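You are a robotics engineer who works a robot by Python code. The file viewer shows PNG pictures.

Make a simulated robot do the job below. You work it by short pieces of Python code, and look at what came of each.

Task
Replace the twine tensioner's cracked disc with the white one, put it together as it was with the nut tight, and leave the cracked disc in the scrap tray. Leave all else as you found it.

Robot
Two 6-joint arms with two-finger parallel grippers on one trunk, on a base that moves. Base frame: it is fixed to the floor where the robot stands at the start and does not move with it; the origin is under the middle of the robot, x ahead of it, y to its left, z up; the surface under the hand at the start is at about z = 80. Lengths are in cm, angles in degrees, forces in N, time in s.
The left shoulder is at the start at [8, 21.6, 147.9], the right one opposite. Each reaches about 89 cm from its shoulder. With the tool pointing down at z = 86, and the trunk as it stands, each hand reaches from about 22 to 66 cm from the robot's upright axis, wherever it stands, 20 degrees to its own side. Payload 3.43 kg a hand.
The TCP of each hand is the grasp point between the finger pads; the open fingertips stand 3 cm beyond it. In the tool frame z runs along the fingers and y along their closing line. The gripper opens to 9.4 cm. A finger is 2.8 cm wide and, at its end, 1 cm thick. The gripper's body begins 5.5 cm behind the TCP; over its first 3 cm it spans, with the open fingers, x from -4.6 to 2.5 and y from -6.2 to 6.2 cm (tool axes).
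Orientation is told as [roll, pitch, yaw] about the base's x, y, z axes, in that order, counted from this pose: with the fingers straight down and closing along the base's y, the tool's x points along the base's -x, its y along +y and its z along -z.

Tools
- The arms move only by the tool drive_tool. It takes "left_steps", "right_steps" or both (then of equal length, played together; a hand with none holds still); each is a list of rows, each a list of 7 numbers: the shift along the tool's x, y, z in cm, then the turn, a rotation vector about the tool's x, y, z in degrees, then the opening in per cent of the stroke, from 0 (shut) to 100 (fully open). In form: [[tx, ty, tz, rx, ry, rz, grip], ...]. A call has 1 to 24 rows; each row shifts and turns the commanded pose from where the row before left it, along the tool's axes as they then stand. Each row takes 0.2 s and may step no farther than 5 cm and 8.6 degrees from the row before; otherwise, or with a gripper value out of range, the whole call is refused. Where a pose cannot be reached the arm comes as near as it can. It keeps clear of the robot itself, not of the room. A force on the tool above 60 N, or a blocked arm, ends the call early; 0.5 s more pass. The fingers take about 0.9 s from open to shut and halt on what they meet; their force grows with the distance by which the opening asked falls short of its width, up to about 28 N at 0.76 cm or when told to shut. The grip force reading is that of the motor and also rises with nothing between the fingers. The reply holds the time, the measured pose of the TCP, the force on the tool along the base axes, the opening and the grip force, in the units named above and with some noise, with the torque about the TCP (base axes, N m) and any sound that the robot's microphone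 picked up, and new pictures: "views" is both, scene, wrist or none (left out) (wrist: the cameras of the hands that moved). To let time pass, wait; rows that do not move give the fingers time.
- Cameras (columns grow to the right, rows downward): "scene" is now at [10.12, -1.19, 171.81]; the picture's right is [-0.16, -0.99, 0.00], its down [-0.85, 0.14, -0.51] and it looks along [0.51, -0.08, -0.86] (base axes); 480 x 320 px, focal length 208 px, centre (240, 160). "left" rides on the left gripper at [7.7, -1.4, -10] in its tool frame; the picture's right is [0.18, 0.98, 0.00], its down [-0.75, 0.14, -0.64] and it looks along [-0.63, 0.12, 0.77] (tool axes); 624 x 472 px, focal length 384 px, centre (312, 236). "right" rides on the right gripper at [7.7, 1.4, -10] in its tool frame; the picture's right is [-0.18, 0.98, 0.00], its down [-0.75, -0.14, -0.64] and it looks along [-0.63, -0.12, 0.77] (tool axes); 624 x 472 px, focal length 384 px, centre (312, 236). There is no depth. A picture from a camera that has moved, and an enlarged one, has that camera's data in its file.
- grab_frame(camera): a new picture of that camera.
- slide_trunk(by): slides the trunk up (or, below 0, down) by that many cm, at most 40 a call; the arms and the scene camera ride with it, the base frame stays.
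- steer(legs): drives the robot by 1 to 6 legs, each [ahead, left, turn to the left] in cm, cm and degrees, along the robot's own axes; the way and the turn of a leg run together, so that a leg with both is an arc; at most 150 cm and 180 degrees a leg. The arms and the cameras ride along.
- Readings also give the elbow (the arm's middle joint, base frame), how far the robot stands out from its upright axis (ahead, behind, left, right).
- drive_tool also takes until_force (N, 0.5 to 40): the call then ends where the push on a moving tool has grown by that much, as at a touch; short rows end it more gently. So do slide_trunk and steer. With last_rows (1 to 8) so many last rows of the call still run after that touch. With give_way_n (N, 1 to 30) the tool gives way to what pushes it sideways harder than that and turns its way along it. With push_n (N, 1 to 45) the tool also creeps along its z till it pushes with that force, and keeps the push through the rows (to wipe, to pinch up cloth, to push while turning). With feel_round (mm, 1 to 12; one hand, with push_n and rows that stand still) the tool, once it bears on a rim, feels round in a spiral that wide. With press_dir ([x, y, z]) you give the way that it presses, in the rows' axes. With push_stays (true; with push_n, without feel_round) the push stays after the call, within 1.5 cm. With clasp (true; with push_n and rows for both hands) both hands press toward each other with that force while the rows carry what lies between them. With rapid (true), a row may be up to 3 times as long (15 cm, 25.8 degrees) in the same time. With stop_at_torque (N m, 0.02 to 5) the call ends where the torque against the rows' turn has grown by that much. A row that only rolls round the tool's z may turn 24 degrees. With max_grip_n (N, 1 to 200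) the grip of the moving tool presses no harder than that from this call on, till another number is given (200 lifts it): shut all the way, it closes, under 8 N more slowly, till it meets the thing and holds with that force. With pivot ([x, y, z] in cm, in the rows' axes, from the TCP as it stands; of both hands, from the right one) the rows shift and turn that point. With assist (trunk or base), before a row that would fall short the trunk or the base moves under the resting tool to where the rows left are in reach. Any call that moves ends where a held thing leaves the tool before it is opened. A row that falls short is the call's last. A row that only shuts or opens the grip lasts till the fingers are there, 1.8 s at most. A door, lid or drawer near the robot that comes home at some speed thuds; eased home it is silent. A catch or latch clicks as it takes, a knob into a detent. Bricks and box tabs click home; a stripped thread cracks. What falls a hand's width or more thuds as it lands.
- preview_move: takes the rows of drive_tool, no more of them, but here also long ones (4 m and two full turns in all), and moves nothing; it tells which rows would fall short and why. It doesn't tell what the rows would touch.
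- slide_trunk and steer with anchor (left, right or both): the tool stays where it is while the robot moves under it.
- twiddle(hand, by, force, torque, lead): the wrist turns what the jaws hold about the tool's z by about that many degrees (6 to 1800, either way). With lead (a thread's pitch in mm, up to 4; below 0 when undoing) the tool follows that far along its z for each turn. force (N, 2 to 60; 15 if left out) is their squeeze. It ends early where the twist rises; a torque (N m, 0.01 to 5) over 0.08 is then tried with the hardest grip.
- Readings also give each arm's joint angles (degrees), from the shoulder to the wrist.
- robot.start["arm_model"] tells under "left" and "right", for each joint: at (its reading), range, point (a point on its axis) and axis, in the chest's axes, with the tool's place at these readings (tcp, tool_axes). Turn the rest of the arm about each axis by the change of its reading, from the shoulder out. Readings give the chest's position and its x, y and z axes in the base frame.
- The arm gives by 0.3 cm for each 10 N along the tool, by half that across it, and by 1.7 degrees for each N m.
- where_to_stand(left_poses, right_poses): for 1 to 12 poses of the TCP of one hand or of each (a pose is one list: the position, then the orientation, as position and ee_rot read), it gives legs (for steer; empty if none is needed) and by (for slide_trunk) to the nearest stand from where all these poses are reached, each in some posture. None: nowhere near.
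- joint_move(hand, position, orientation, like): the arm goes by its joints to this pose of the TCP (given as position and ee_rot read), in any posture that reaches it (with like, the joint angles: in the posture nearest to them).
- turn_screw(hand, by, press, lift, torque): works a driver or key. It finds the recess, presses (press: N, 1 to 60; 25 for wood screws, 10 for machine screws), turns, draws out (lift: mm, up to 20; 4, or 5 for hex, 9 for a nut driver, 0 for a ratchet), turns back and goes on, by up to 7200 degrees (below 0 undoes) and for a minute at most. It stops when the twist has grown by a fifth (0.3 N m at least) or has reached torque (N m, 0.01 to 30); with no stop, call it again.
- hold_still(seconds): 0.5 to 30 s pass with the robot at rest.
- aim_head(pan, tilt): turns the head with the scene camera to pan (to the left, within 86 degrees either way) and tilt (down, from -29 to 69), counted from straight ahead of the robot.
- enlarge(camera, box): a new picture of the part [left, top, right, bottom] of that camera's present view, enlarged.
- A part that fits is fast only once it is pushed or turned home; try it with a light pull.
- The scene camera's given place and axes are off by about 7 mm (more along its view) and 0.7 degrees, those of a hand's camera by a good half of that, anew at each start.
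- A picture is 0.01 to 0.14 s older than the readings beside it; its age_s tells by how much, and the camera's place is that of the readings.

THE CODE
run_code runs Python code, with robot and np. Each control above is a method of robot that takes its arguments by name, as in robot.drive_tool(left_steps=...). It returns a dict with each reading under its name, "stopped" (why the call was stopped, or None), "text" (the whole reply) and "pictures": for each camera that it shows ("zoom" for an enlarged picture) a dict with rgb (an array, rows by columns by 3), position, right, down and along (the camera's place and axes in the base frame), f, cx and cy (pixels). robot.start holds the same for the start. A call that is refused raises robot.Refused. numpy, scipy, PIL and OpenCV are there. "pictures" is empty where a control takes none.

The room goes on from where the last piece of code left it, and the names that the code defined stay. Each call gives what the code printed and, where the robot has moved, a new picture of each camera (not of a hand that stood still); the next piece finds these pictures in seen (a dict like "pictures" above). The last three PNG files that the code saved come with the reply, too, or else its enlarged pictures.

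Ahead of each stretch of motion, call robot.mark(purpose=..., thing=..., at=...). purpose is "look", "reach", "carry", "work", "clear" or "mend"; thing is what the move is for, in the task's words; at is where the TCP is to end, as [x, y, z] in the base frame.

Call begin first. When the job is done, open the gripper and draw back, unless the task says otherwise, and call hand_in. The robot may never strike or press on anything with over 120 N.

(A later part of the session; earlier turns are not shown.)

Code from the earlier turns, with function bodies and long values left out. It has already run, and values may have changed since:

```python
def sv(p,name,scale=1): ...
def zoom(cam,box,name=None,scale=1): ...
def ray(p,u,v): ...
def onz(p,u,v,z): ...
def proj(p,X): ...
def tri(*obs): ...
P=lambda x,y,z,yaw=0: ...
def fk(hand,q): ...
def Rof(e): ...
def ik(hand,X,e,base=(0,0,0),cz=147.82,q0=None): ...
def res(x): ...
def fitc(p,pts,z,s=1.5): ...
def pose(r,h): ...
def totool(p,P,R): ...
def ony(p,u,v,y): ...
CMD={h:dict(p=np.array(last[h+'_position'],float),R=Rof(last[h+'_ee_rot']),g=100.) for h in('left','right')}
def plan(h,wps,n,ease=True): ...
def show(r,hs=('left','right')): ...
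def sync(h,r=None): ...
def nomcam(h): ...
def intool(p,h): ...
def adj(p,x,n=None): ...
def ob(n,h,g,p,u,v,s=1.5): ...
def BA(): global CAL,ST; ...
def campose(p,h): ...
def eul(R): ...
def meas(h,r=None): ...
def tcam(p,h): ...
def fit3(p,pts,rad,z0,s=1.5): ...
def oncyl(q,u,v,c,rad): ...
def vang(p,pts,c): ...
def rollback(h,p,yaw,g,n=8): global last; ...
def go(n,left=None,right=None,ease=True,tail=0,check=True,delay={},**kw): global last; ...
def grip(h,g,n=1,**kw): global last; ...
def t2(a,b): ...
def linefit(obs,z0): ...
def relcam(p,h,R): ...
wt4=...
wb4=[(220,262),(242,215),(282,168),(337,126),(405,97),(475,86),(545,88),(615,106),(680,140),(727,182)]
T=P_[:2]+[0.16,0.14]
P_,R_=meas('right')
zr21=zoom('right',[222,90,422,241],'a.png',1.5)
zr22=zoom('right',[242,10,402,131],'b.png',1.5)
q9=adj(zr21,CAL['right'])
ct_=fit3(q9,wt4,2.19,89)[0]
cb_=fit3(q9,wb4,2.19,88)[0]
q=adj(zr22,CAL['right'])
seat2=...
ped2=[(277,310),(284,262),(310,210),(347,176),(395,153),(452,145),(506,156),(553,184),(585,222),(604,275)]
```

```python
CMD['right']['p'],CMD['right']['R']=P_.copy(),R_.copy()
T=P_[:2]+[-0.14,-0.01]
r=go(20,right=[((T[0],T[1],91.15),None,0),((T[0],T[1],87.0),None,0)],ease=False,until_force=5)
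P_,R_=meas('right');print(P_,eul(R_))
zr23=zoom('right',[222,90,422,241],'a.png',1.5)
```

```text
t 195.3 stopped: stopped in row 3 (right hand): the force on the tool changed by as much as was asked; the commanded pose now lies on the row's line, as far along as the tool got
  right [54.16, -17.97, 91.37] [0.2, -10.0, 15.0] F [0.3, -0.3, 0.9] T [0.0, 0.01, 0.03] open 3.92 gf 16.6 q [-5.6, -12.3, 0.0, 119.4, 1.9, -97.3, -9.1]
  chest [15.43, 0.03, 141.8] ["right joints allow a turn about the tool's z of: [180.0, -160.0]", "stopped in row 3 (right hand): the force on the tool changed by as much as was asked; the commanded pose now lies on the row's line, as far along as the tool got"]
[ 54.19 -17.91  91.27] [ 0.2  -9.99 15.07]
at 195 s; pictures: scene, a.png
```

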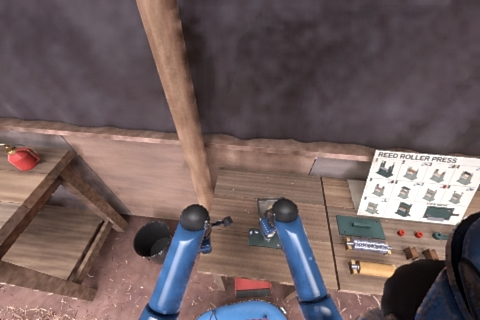

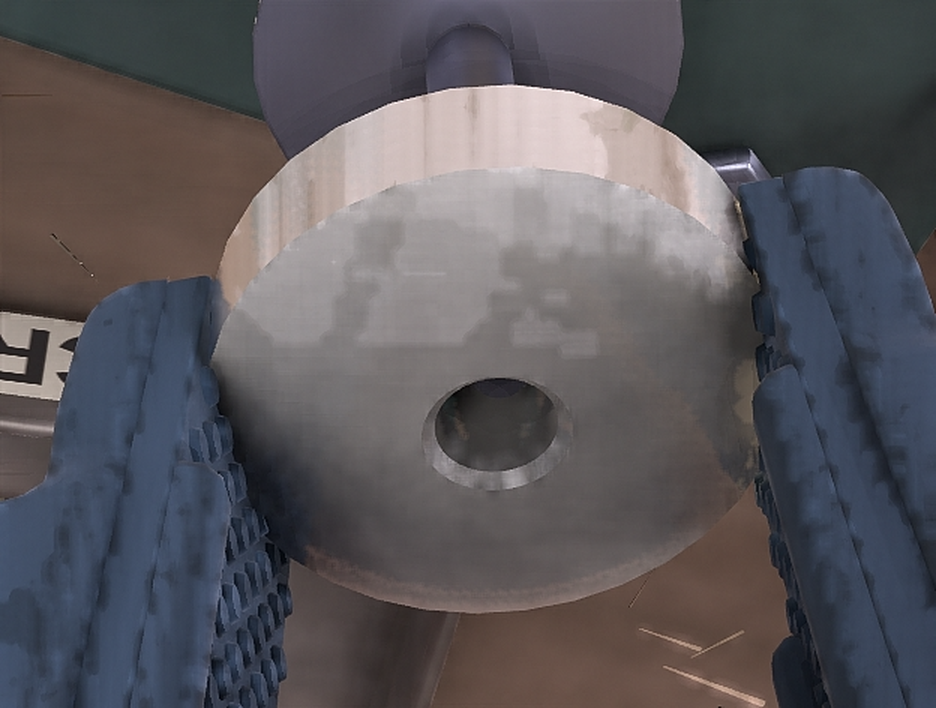

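```python
robot.mark(purpose='work',thing='white disc',at=[54.1,-17.85,87.45])
pd=[float(x) for x in R_.T@np.array([0,0,-1.])];print(pd)
last=robot.drive_tool(right_steps=[[0,0,0,0,0,0,0]]*6,push_n=7,feel_round=2,press_dir=pd);show(last,['right'])
P_,R_=meas('right');print(P_,eul(R_))
zr24=zoom('right',[222,90,422,241],'a.png',1.5)
```

```text
[0.1734627047835541, -0.003450360092191216, 0.9848343947407637]
t 201.1 stopped: stopped in row 6 (right hand): it sank and bears again, or is held from two sides; the commanded pose is now the measured one
  right [54.13, -17.89, 87.78] [0.1, -10.0, 15.0] F [0.4, 0.8, 1.2] T [0.02, -0.03, -0.01] open 3.92 gf 16.6 q [-5.7, -13.1, 0.0, 113.7, 1.7, -90.7, -9.1]
  chest [15.43, 0.04, 141.79] ["right joints allow a turn about the tool's z of: [180.0, -160.0]", 'the right tool went since the first touch: [-0.05, 0.04, -3.6]', 'stopped in row 6 (right hand): it sank and bears again, or is held from two sides; the commanded pose is now the measured one']
[ 54.12 -17.87  87.66] [-0.   -9.97 15.01]
at 201 s; pictures: scene, right, a.png
```

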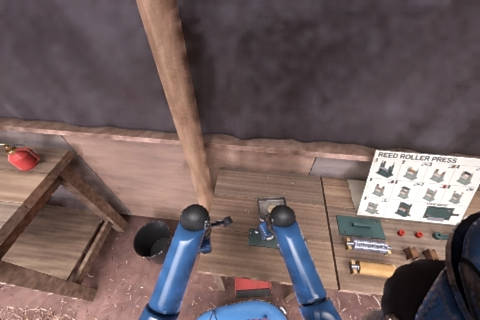

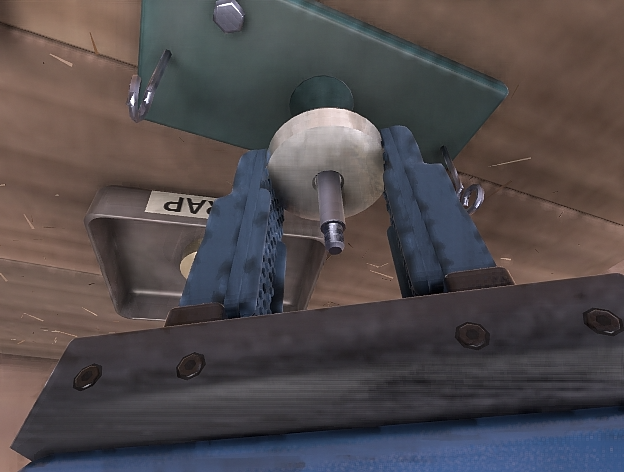

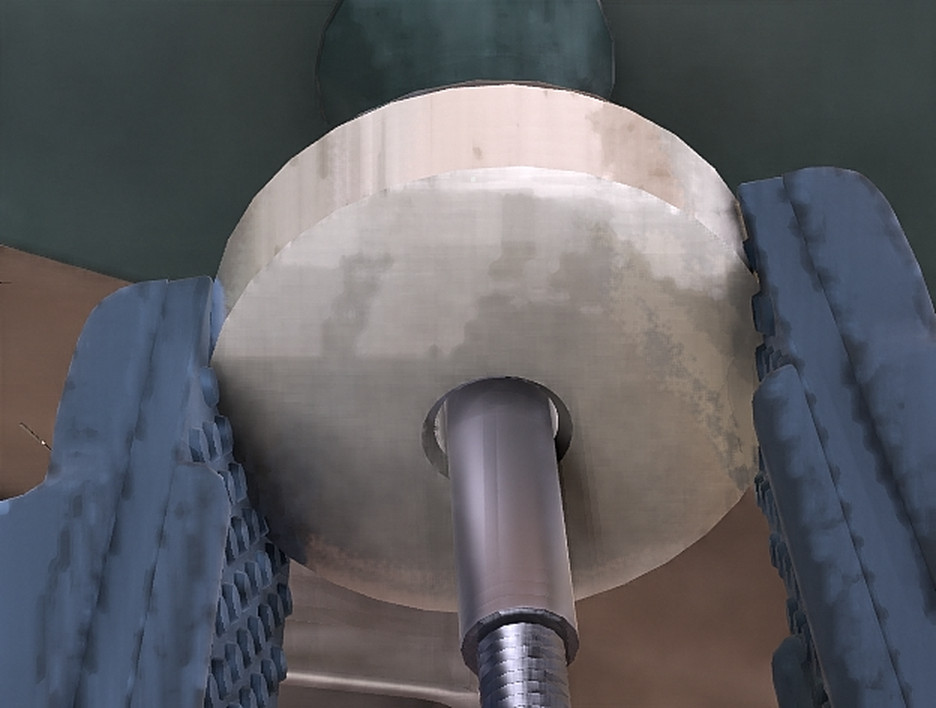

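```python
robot.mark(purpose='clear',thing='white disc',at=[P_[0],P_[1],92.5])
r=grip('right',58)
zr25=zoom('right',[222,90,422,241],'b.png',1.5)
P_,R_=meas('right');CMD['right']['p'],CMD['right']['R']=P_.copy(),R_.copy()
robot.mark(purpose='reach',thing="tensioner's brass collar",at=[50.41,-31.45,83.1])
r=go(20,right=[(P_+[0,0,2.5],None,58),(P_+[0,-0.3,5.0],(0,-8,15),58),((53.0,-22,93.3),(0,-4,15),56),((50.9,-29.8,91),(0,0,15),52),((50.41,-31.45,87),None,50),((50.41,-31.45,83.15),None,50)])
P_,R_=meas('right');print(P_,eul(R_))
zr26=zoom('right',[222,90,422,241],'a.png',1.5)
zs10=zoom('scene',[240,215,300,265],'c.png',2)
```

```text
t 201.9 stopped: None
  right [54.14, -17.89, 87.75] [0.1, -9.9, 15.0] F [0.2, 0.3, -0.1] T [-0.03, 0.01, 0.0] open 5.42 gf 0.0 q [-5.8, -13.1, 0.0, 113.6, 1.7, -90.7, -9.1]
  chest [15.44, 0.02, 141.8] ["right joints allow a turn about the tool's z of: [180.0, -160.0]"]
t 206.3 stopped: None
  right [50.5, -31.55, 83.15] [-0.1, 0.2, 15.2] F [-0.2, -0.6, 0.3] T [-0.02, 0.01, -0.01] open 4.73 gf 0.0 q [20.1, -10.9, 0.0, 104.1, -0.2, -93.4, -35.4]
  chest [15.43, 0.02, 141.8] ["right joints allow a turn about the tool's z of: [200.0, -130.0]"]
[ 50.46 -31.51  83.14] [-0.21  0.24 15.25]
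at 206 s; pictures: scene, right, b.png, a.png, c.png
```

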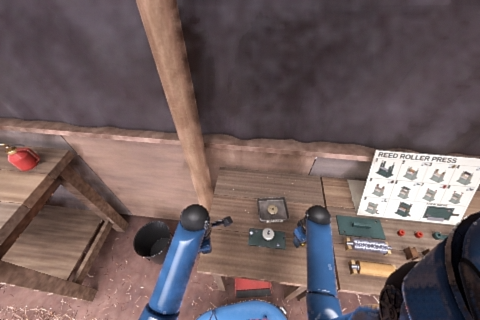

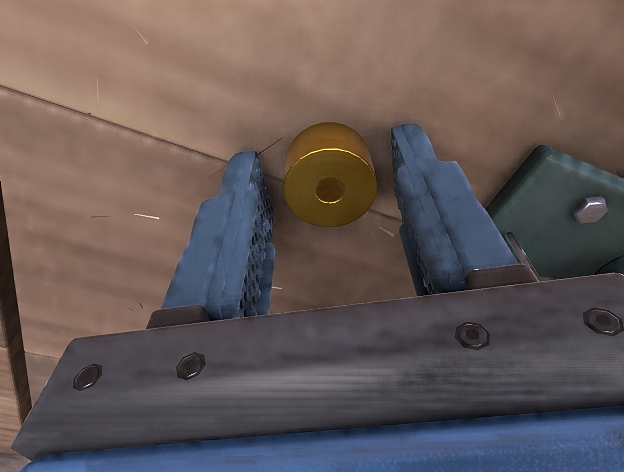

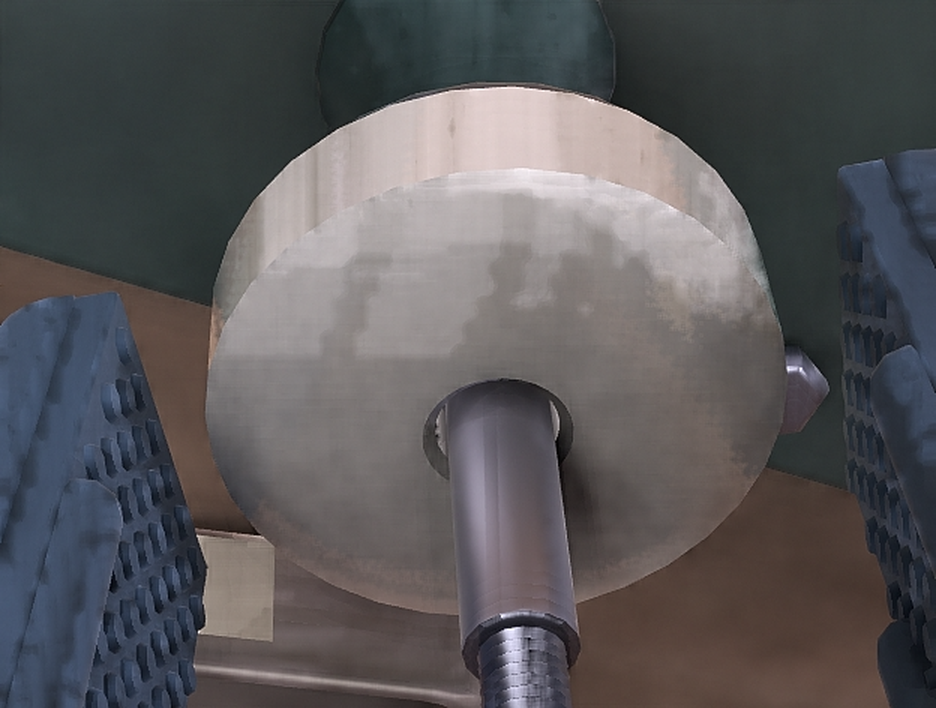

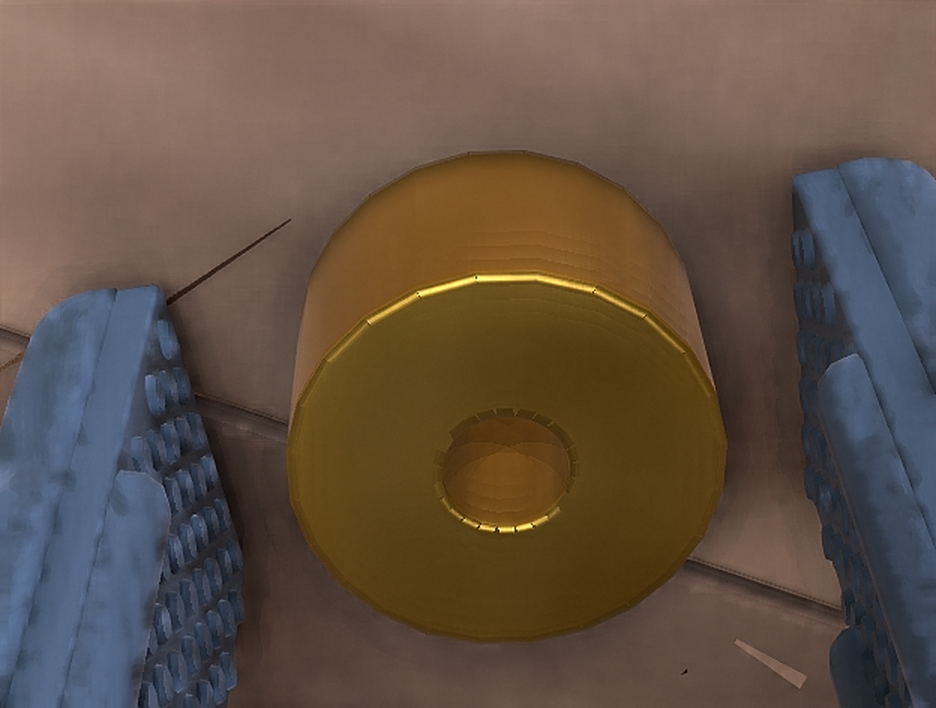

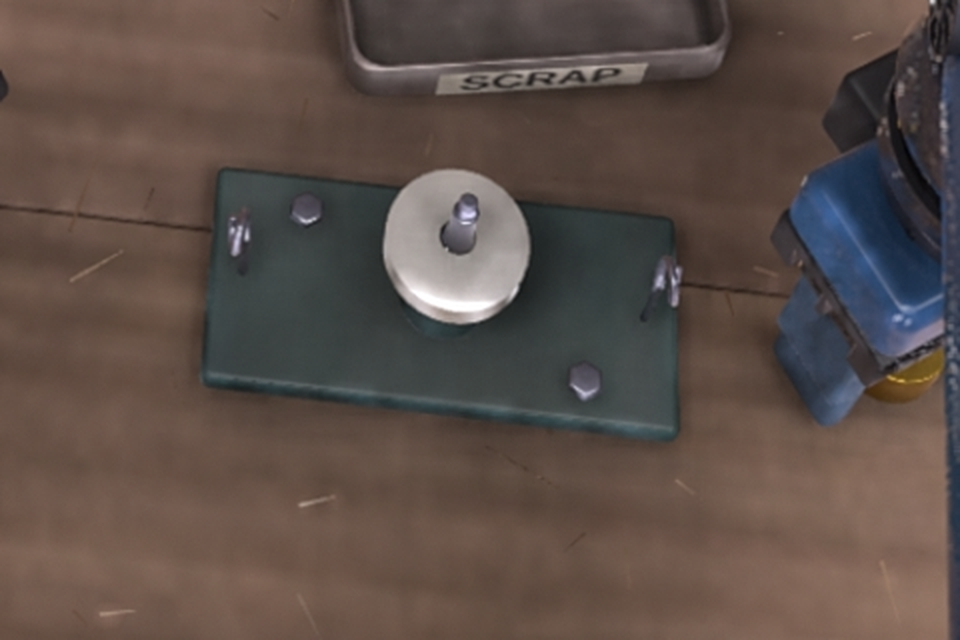

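```python
r=grip('right',0,3,max_grip_n=15)
P_,R_=meas('right');CMD['right']['p'],CMD['right']['R']=P_.copy(),R_.copy();C2_R=R_.copy()
zr27=zoom('right',[222,90,422,241],'b.png',1.5)
robot.mark(purpose='carry',thing="tensioner's brass collar",at=[54.3,-17.78,89.0])
r=go(16,right=[(P_+[0,0,3],None,0),((50.9,-29.8,91),(0,0,15),0),((53.0,-22,94.0),None,0),((54.25,-18.2,93.9),None,0),((54.35,-17.76,92.9),None,0)])
P_,R_=meas('right');print(P_,eul(R_))
zr28=zoom('right',[222,90,422,241],'a.png',1.5)
zr29=zoom('right',[242,30,402,151],'c.png',1.5)
```

```text
t 207.8 stopped: None
  right [50.46, -31.42, 83.27] [0.4, 0.0, 15.2] F [-0.7, 0.4, 0.7] T [-0.05, -0.01, 0.0] open 3.06 gf 13.7 q [20.3, -10.8, 0.0, 104.1, 0.2, -93.5, -35.5]
  chest [15.42, 0.04, 141.81] ["right joints allow a turn about the tool's z of: [200.0, -130.0]"]
t 211.5 stopped: None
  right [54.24, -17.73, 92.88] [-0.4, -0.2, 14.7] F [0.1, -0.6, -0.7] T [0.0, 0.01, 0.04] open 3.06 gf 13.6 q [-7.3, -5.8, 0.0, 116.9, -0.4, -110.8, -7.5]
  chest [15.45, 0.02, 141.8] ["right joints allow a turn about the tool's z of: [180.0, -160.0]"]
[ 54.27 -17.7   92.85] [-0.47 -0.16 14.73]
at 211 s; pictures: scene, right, b.png, a.png, c.png
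```

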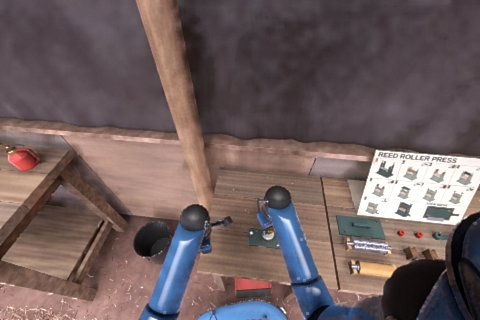

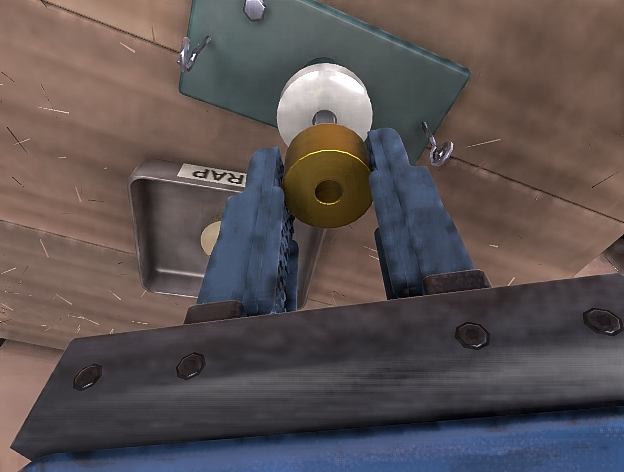

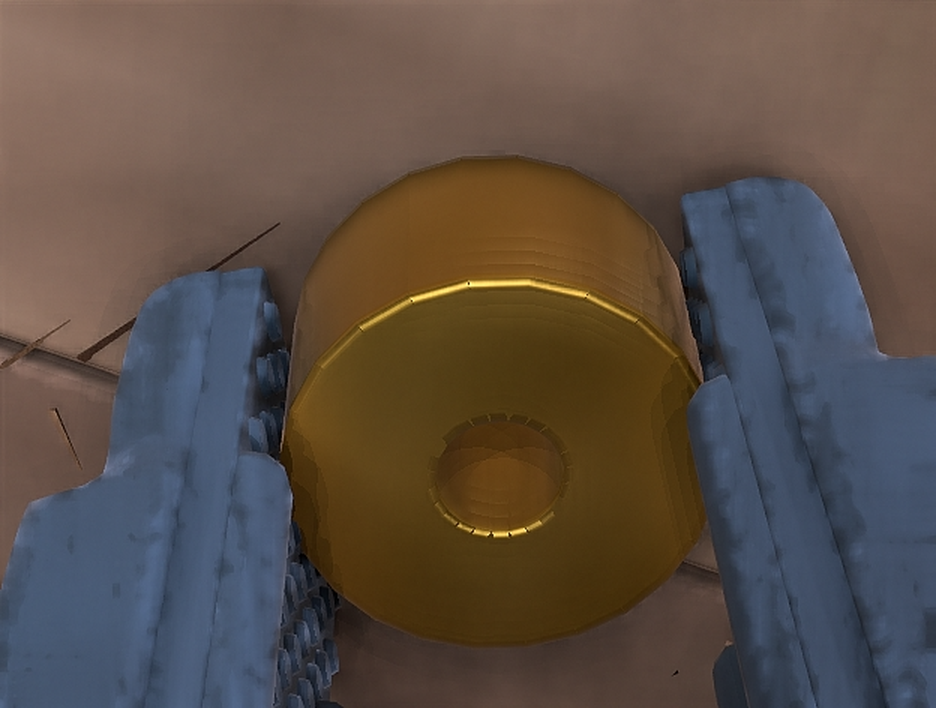

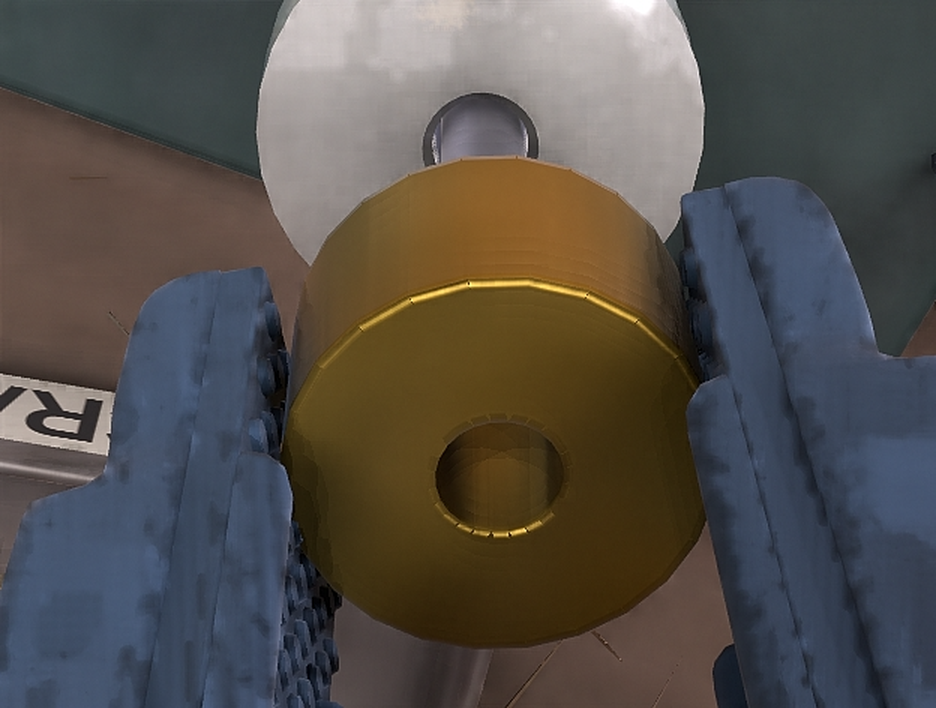

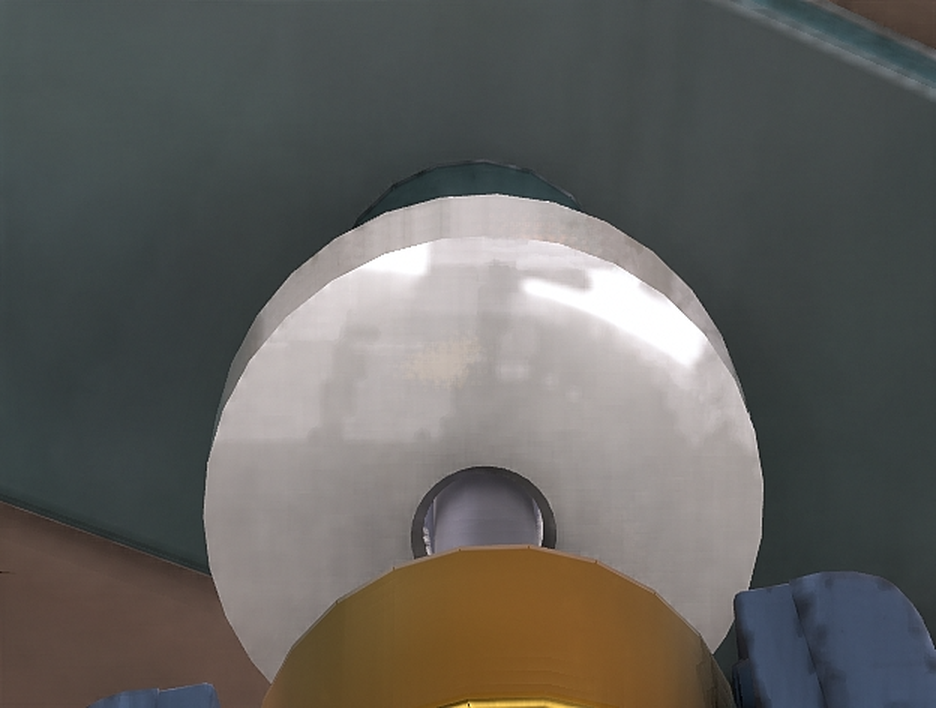

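```python
q=adj(zr29,CAL['right']);q9=adj(zr28,CAL['right'])
wd=[(204,500),(212,440),(235,378),(275,320),(330,273),(400,244),(470,235),(540,239),(610,262),(675,305),(722,360),(753,425),(764,490),(757,560),(212,575),(240,645)]
ct2=[(468,283),(530,284),(587,297),(637,322),(678,356),(411,299),(360,330),(320,368),(290,415),(700,535),(665,590),(600,630),(520,647),(440,640),(375,618)]
print('white',fit3(q,wd,2.19,85.3),'collar top',fit3(q9,ct2,1.575,91.4),campose(zr28,'right')[0])
CMD['right']['p'],CMD['right']['R']=P_.copy(),R_.copy()
T=P_[:2]+[0.0,-0.05]
r=go(20,right=[((T[0],T[1],92.4),(-0.2,0,14.8),0),((T[0],T[1],88.6),None,0)],ease=False,until_force=6)
P_,R_=meas('right');print(P_,eul(R_))
zr30=zoom('right',[222,90,422,241],'a.png',1.5)
```

```text
white (array([ 54.12, -17.77,  85.45]), np.float64(0.014)) collar top (array([ 54.13, -17.71,  91.43]), np.float64(0.017)) [ 54.3  -17.66  92.82]
t 214.1 stopped: stopped in row 11 (right hand): the force on the tool changed by as much as was asked; the commanded pose now lies on the row's line, as far along as the tool got
  right [54.29, -17.89, 91.27] [-0.3, 0.0, 14.8] F [0.0, 0.1, -0.9] T [0.05, 0.02, 0.0] open 3.06 gf 13.7 q [-7.0, -6.3, 0.0, 114.4, -0.3, -108.1, -7.9]
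  chest [15.46, 0.02, 141.8] ["right joints allow a turn about the tool's z of: [180.0, -160.0]", "stopped in row 11 (right hand): the force on the tool changed by as much as was asked; the commanded pose now lies on the row's line, as far along as the tool got"]
[ 54.39 -17.91  91.22] [-0.37  0.01 14.86]
at 214 s; pictures: scene, right, a.png
```

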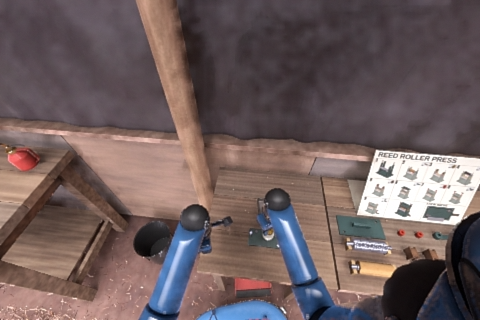

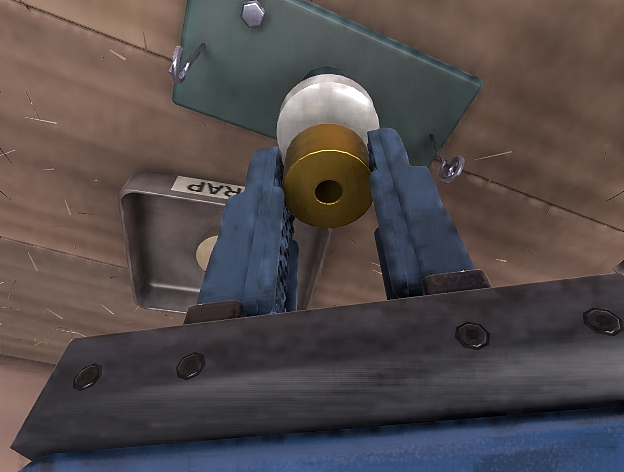

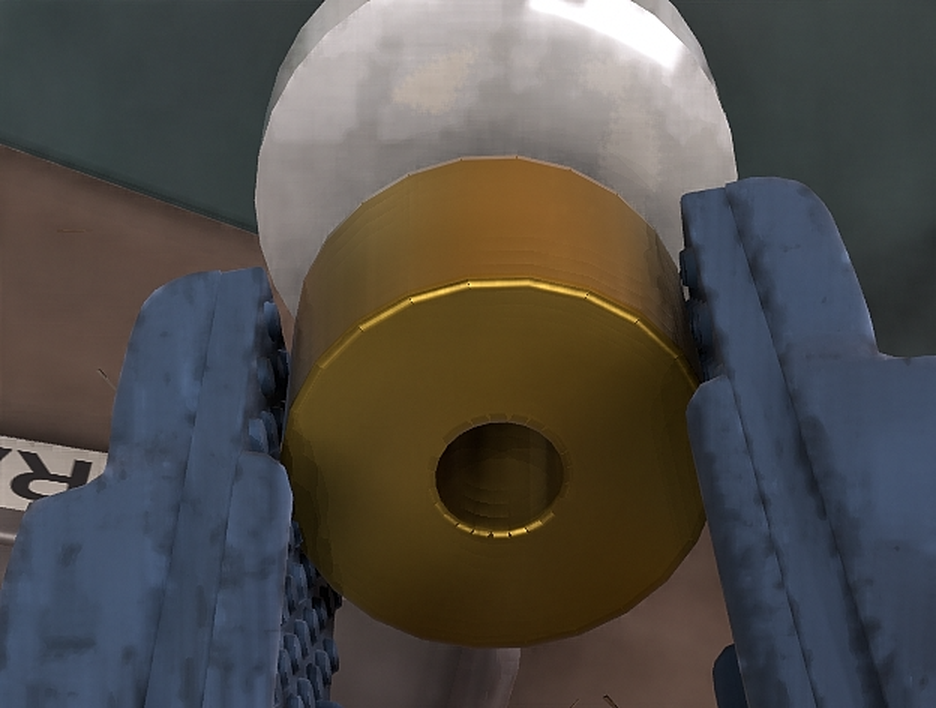

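```python
robot.mark(purpose='work',thing="tensioner's brass collar",at=[54.33,-17.78,89.0])
last=robot.drive_tool(right_steps=[[0,0,0,0,0,0,0]]*6,push_n=7,feel_round=2);show(last,['right'])
P_,R_=meas('right');print(P_,eul(R_))
zr31=zoom('right',[222,90,422,241],'a.png',1.5)
```

```text
t 218.3 stopped: stopped in row 6 (right hand): it sank and bears again, or is held from two sides; the commanded pose is now the measured one
  right [54.41, -17.73, 89.09] [0.0, 0.3, 14.9] F [-0.5, 0.1, 0.3] T [-0.02, 0.02, 0.02] open 3.05 gf 13.4 q [-7.1, -6.7, 0.0, 110.8, -0.1, -104.3, -7.7]
  chest [15.45, -0.01, 141.79] ["right joints allow a turn about the tool's z of: [180.0, -160.0]", 'the right tool went since the first touch: [-0.03, 0.08, -2.21]', 'stopped in row 6 (right hand): it sank and bears again, or is held from two sides; the commanded pose is now the measured one']
[ 54.38 -17.77  89.  ] [ 0.    0.28 14.86]
at 218 s; pictures: scene, right, a.png
```

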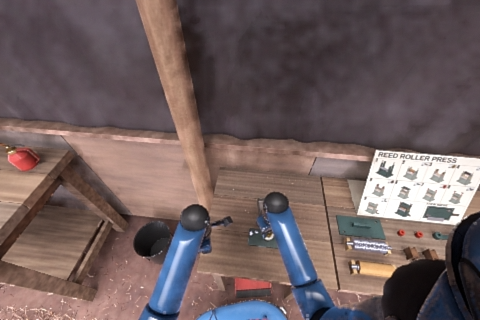

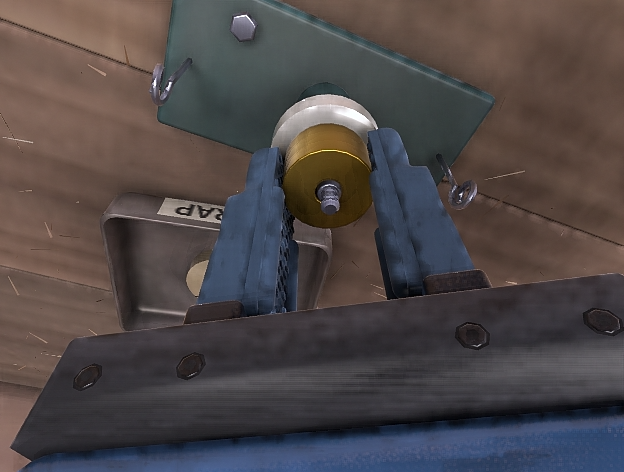

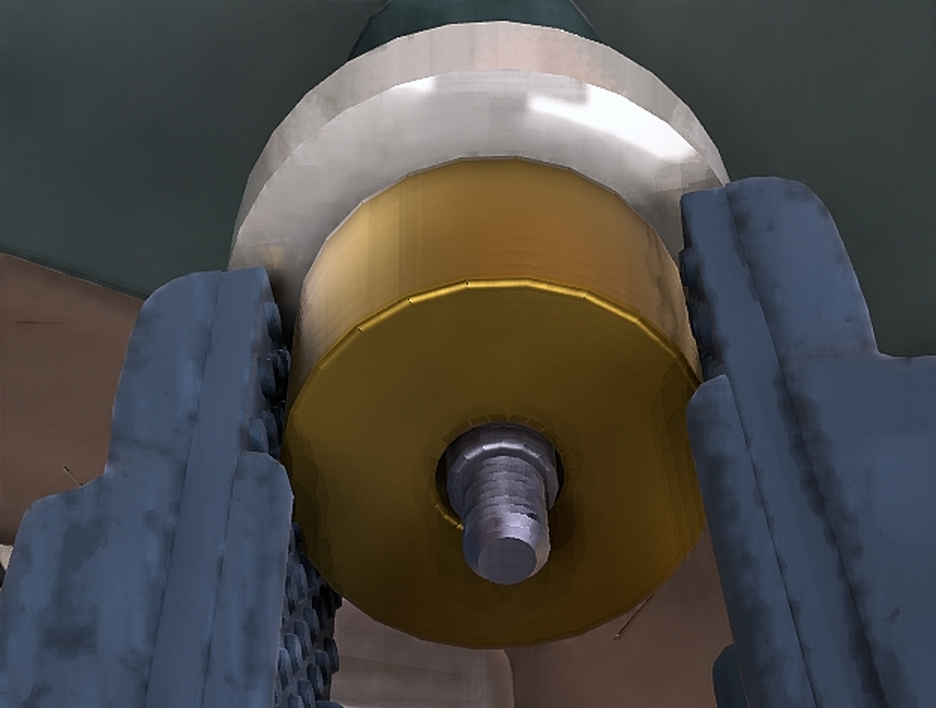

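```python
def pred(h,P,e,X):
    R=Rof(e);n=nomcam(h);c=dict(position=np.array(P)+R@n['position'],right=R@n['right'],down=R@n['down'],along=R@n['along'],f=383.5,cx=312,cy=236)
    return proj(adj(c,CAL[h]),X).round(0)
for P,y in [((48.3,-39,94.5),15),((50,-39,94.5),25),((52,-38.5,94.5),30),((54,-38.5,94.5),35)]:
    print(P,y,pred('right',P,(0,0,y),[54.2,-17.8,87.5]),pred('right',P,(0,0,y),[54.2,-17.8,89.5]))
robot.mark(purpose='clear',thing="tensioner's brass collar",at=[50,-39,94.5])
r=grip('right',48)
zr32=zoom('right',[222,90,422,241],'b.png',1.5)
P_,R_=meas('right');CMD['right']['p'],CMD['right']['R']=P_.copy(),R_.copy()
CMD['left']['p'],CMD['left']['R']=meas('left')
robot.mark(purpose='carry',thing="twine tensioner's nut",at=[54.08,-17.92,92.5])
r=go(20,right=[(P_+[0,0,2],None,48),(P_+[0,-0.5,4.2],None,48),((53.3,-24,94.3),None,48),((50,-39,94.3),(0,0,25),48)],
     left=[((53,-5,95),None,0),((54.0,-16.5,94.3),(0.2,-0.17,90.85),0),((54.08,-17.92,93.3),None,0),((54.08,-17.92,92.5),None,0)],delay={'left':8})
P_,R_=meas('left');print(P_,eul(R_))
zl10=zoom('left',[212,100,412,251],'a.png',1.5)
```

```text
(48.3, -39, 94.5) 15 [679. 250.] [706. 275.]
(50, -39, 94.5) 25 [641. 273.] [664. 298.]
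(52, -38.5, 94.5) 30 [633. 268.] [656. 293.]
(54, -38.5, 94.5) 35 [634. 266.] [658. 291.]
t 219.0 stopped: None
  right [54.43, -17.74, 89.06] [0.0, 0.3, 14.9] F [0.2, -0.3, -0.2] T [0.0, 0.0, -0.01] open 4.46 gf 0.1 q [-7.0, -6.6, 0.0, 110.7, -0.1, -104.3, -7.8]
  chest [15.44, 0.02, 141.8] ["right joints allow a turn about the tool's z of: [180.0, -160.0]"]
t 223.5 stopped: None
  left [54.15, -18.03, 92.52] [0.2, -0.1, 90.9] F [0.0, 0.2, -0.9] T [0.02, 0.01, 0.0] open 2.96 gf 12.7 q [-52.3, 24.3, 0.0, 77.1, 0.0, -101.6, 143.2]
  right [49.87, -38.9, 94.57] [0.0, -0.2, 24.8] F [0.1, -0.7, 0.6] T [0.02, 0.04, -0.03] open 4.46 gf 0.1 q [33.4, -4.2, 0.0, 118.2, 0.2, -113.8, -58.3]
  chest [15.42, 0.05, 141.81] ["left joints allow a turn about the tool's z of: [310.0, -20.0]", "right joints allow a turn about the tool's z of: [230.0, -110.0]"]
[ 54.2  -18.05  92.5 ] [ 0.2  -0.12 90.9 ]
at 223 s; pictures: scene, right, left, b.png, a.png
```

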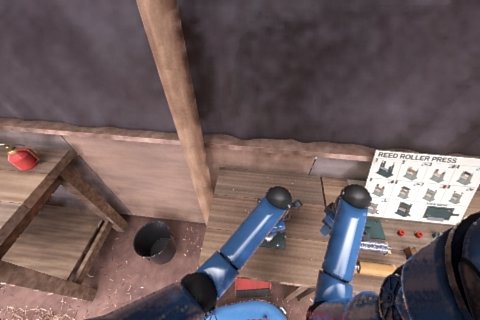

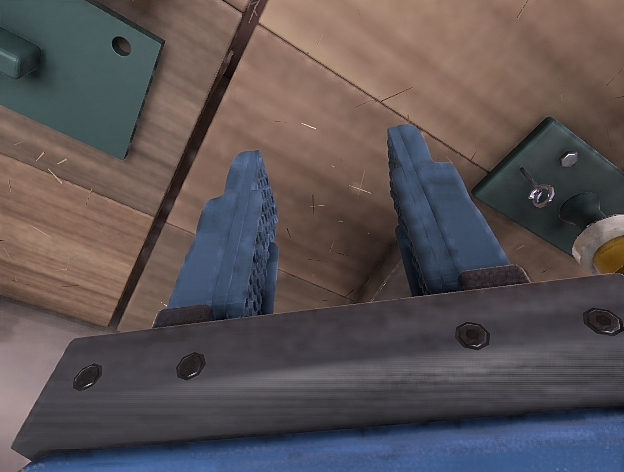

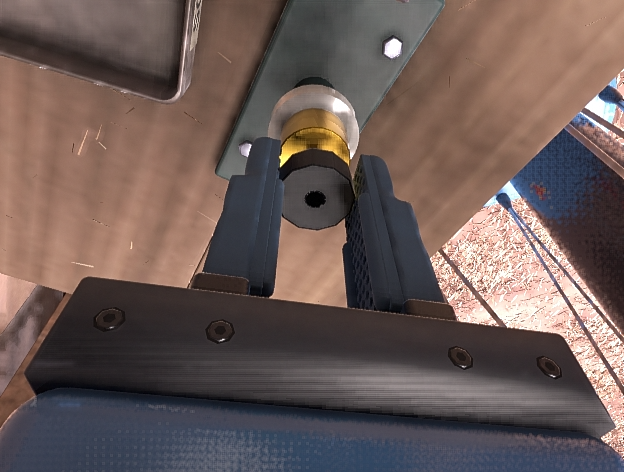

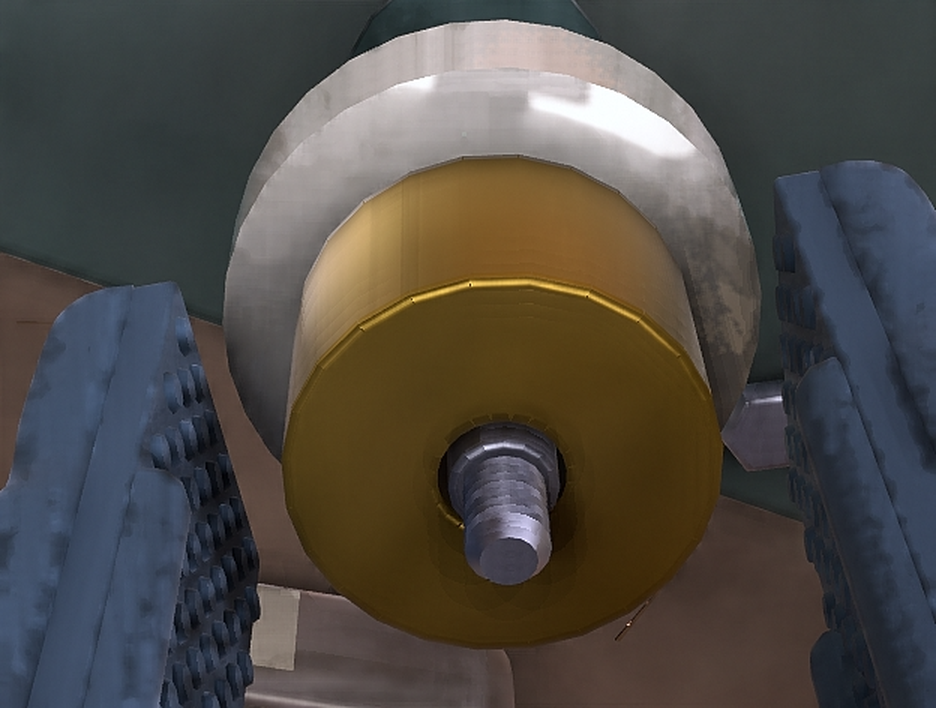

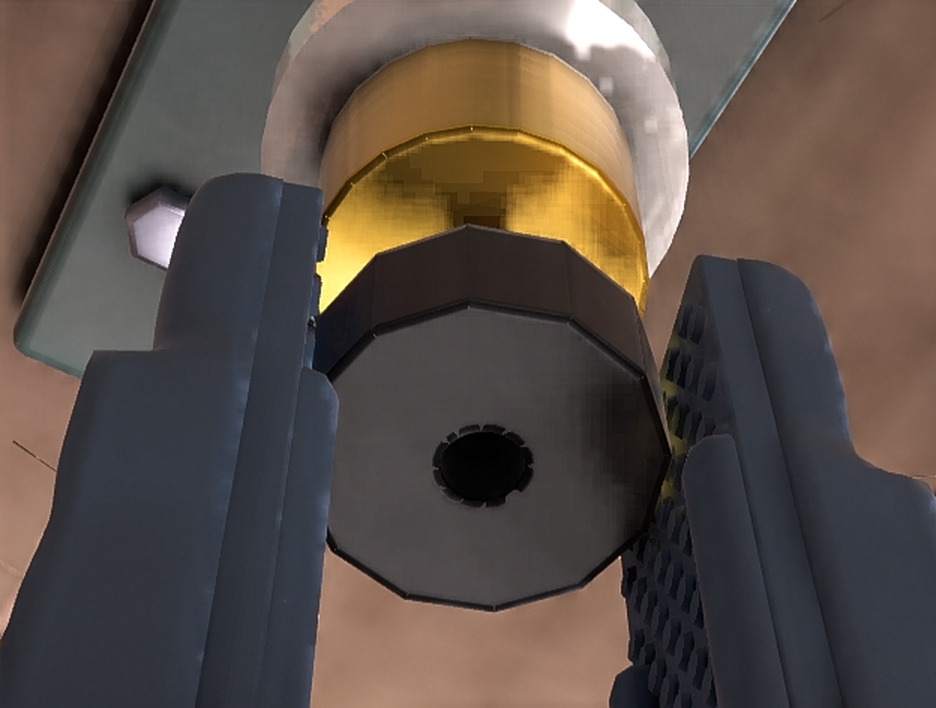

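```python
CMD['left']['p'],CMD['left']['R']=P_.copy(),R_.copy()
T=P_[:2]+[-0.11,0.14]
robot.mark(purpose='carry',thing="twine tensioner's nut",at=[T[0],T[1],91.6])
r=go(12,left=[((T[0],T[1],92.3),(0.1,-0.1,90.9),0),((T[0],T[1],91.1),None,0)],ease=False,until_force=3.5)
P_,R_=meas('left');print(P_,eul(R_))
zl11=zoom('left',[212,100,412,251],'a.png',1.5)
```

```text
t 226.1 stopped: stopped in row 11 (left hand): the force on the tool changed by as much as was asked; the commanded pose now lies on the row's line, as far along as the tool got
  left [54.08, -17.88, 91.73] [0.2, -0.1, 90.9] F [0.5, -0.6, 0.4] T [0.01, 0.01, 0.03] open 2.96 gf 13.0 q [-52.2, 23.9, 0.0, 76.4, 0.0, -100.5, 143.1]
  chest [15.41, 0.03, 141.8] ["left joints allow a turn about the tool's z of: [310.0, -20.0]", "stopped in row 11 (left hand): the force on the tool changed by as much as was asked; the commanded pose now lies on the row's line, as far along as the tool got"]
[ 54.09 -17.82  91.69] [ 0.23 -0.12 90.88]
at 226 s; pictures: scene, left, a.png
```

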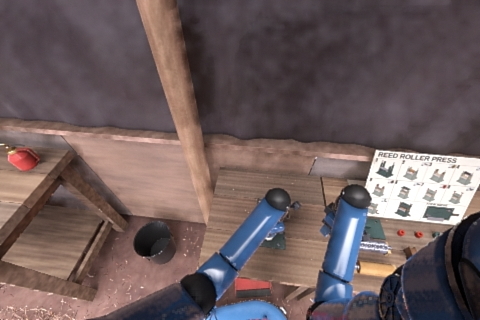

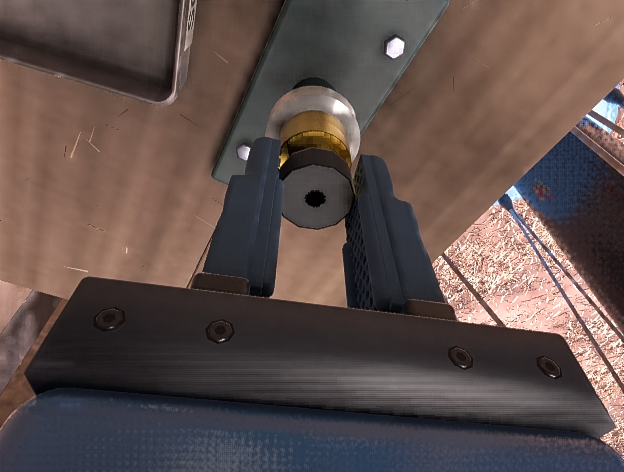

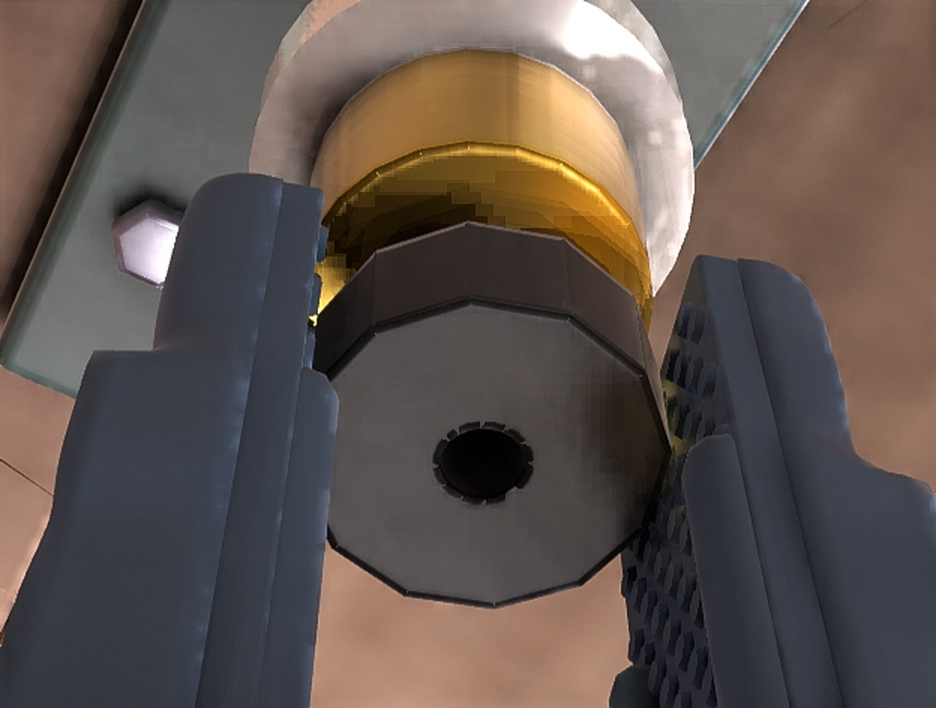

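```python
robot.mark(purpose='work',thing="twine tensioner's nut",at=[54.1,-17.86,91.5])
rows=[[0,0,0,0,0,0,0]]+[[0,0,0,0,0,a,0] for a in [6,10]+[13.5]*19+[8]]
print(robot.preview_move(left_steps=rows)['text'])
last=robot.drive_tool(left_steps=rows,push_n=4,stop_at_torque=0.15);show(last,['left'])
P_,R_=meas('left');print(P_,eul(R_))
zl12=zoom('left',[212,100,412,251],'a.png',1.5)
```

```text
every row is in reach
t 231.1 stopped: None
  left [54.01, -17.85, 91.64] [-0.2, 0.3, 170.5] F [-0.4, -1.2, 3.2] T [-0.1, 0.04, 0.02] open 2.96 gf 13.6 q [-52.3, 23.6, 0.0, 76.6, -0.2, -100.2, -137.4]
  chest [15.41, 0.0, 141.8] ["left joints allow a turn about the tool's z of: [30.0, -310.0]"]
[ 53.98 -17.91  91.56] [ -0.13   0.25 170.43]
at 231 s; pictures: scene, left, a.png
```

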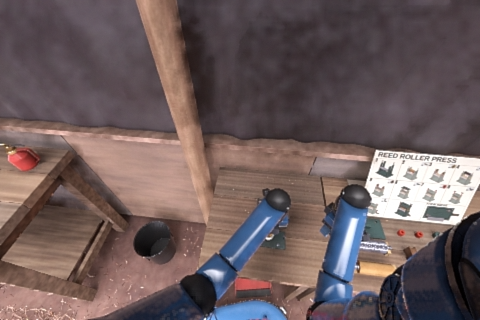

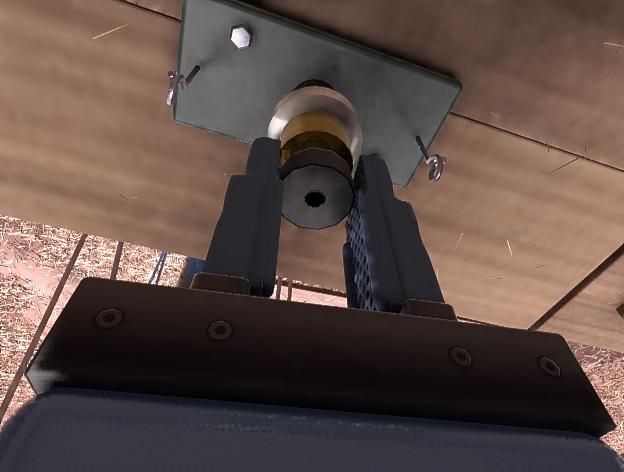

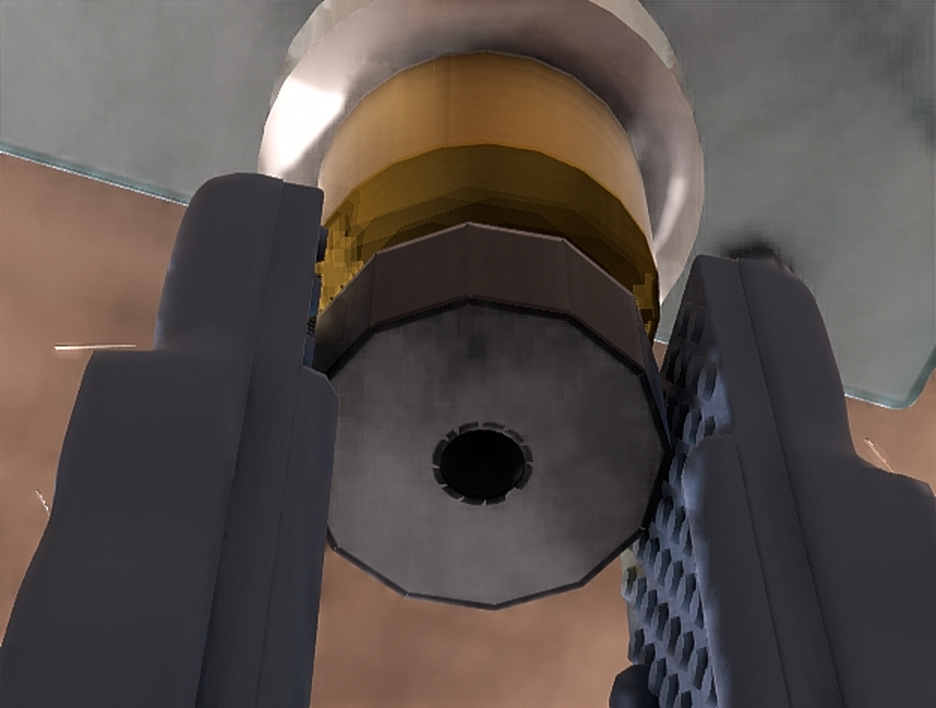

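```python
last=robot.drive_tool(left_steps=[[0,0,-0.1,0,0,0,0]]*3+[[0,0,0,0,0,0,0]]*3);show(last,['left'])
P2_,R2_=meas('left');print(P2_,eul(R2_))
zl13=zoom('left',[212,100,412,251],'a.png',1.5)
```

```text
t 232.3 stopped: None
  left [54.02, -17.85, 91.64] [-0.1, 0.2, 170.4] F [-0.7, -2.5, -5.2] T [-0.06, 0.01, -0.02] open 2.96 gf 13.3 q [-52.3, 23.5, 0.0, 76.8, -0.1, -100.2, -137.5]
  chest [15.59, -0.13, 141.94] ["left joints allow a turn about the tool's z of: [30.0, -310.0]"]
[ 53.99 -17.91  91.56] [ -0.04   0.18 170.34]
at 232 s; pictures: scene, a.png
```

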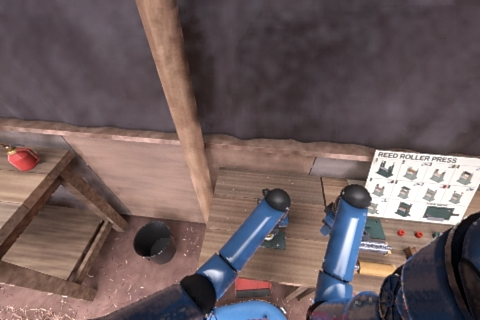

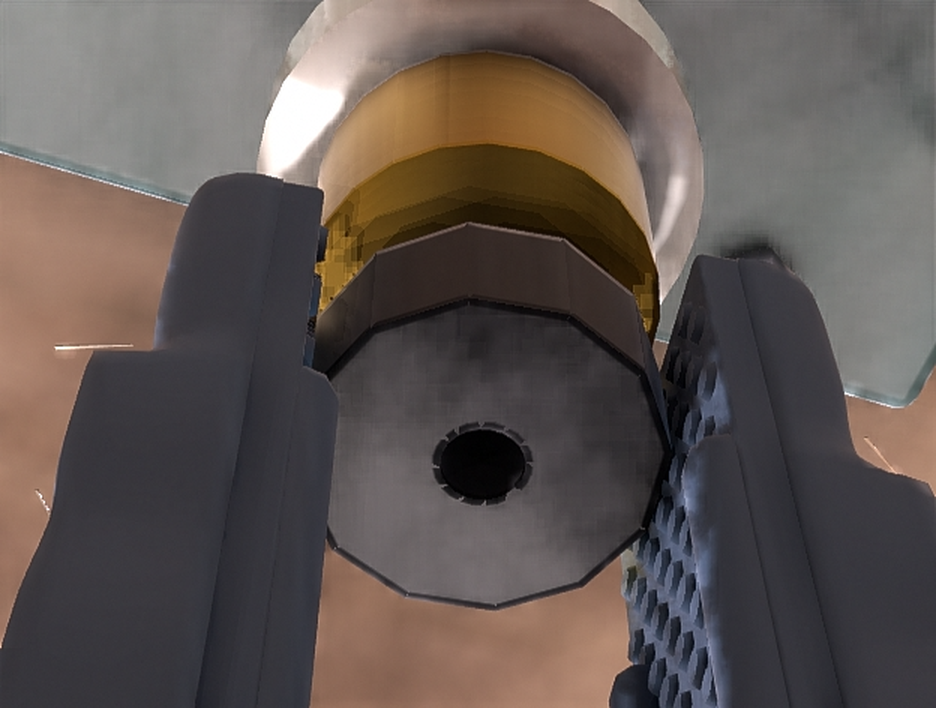

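```python
robot.mark(purpose='work',thing="twine tensioner's nut",at=[54.1,-17.86,91.1])
d=R2_.T@np.array([0.07,0.04,-0.22])
rows=[[float(d[0]),float(d[1]),float(d[2]),0,0,0,45]]+[[0,0,0,0,0,0,45]]*2+[[0,0,0,0,0,-a,45] for a in [10,20,20,20,20,20,20,20,20,10]]
last=robot.drive_tool(left_steps=rows);show(last,['left'])
r=robot.twiddle(hand='left',by=1800,force=15,lead=1.0,torque=0.5);last=r
show(r,['left'])
zl14=zoom('left',[212,100,412,251],'a.png',1.5)
```

```text
t 235.3 stopped: None
  left [54.24, -17.73, 91.51] [0.3, 0.1, -9.3] F [0.1, -0.5, -0.6] T [-0.02, -0.02, 0.02] open 4.23 gf 0.0 q [-52.1, 23.9, 0.0, 76.0, -0.1, -100.2, 42.8]
  chest [15.55, -0.03, 141.96] ["left joints allow a turn about the tool's z of: [210.0, -130.0]"]
t 296.7 stopped: None
  left [54.22, -17.88, 91.31] [0.4, 0.2, 159.8] F [0.6, 0.0, 0.4] T [-0.02, -0.01, -0.01] open 4.54 gf 0.1 q [-52.0, 23.4, 0.0, 76.3, 0.3, -99.2, -148.1]
  chest [15.56, -0.03, 141.96] ['fingers rolled: 1090.0', 'strokes: 7']
at 297 s; pictures: scene, left, a.png
```

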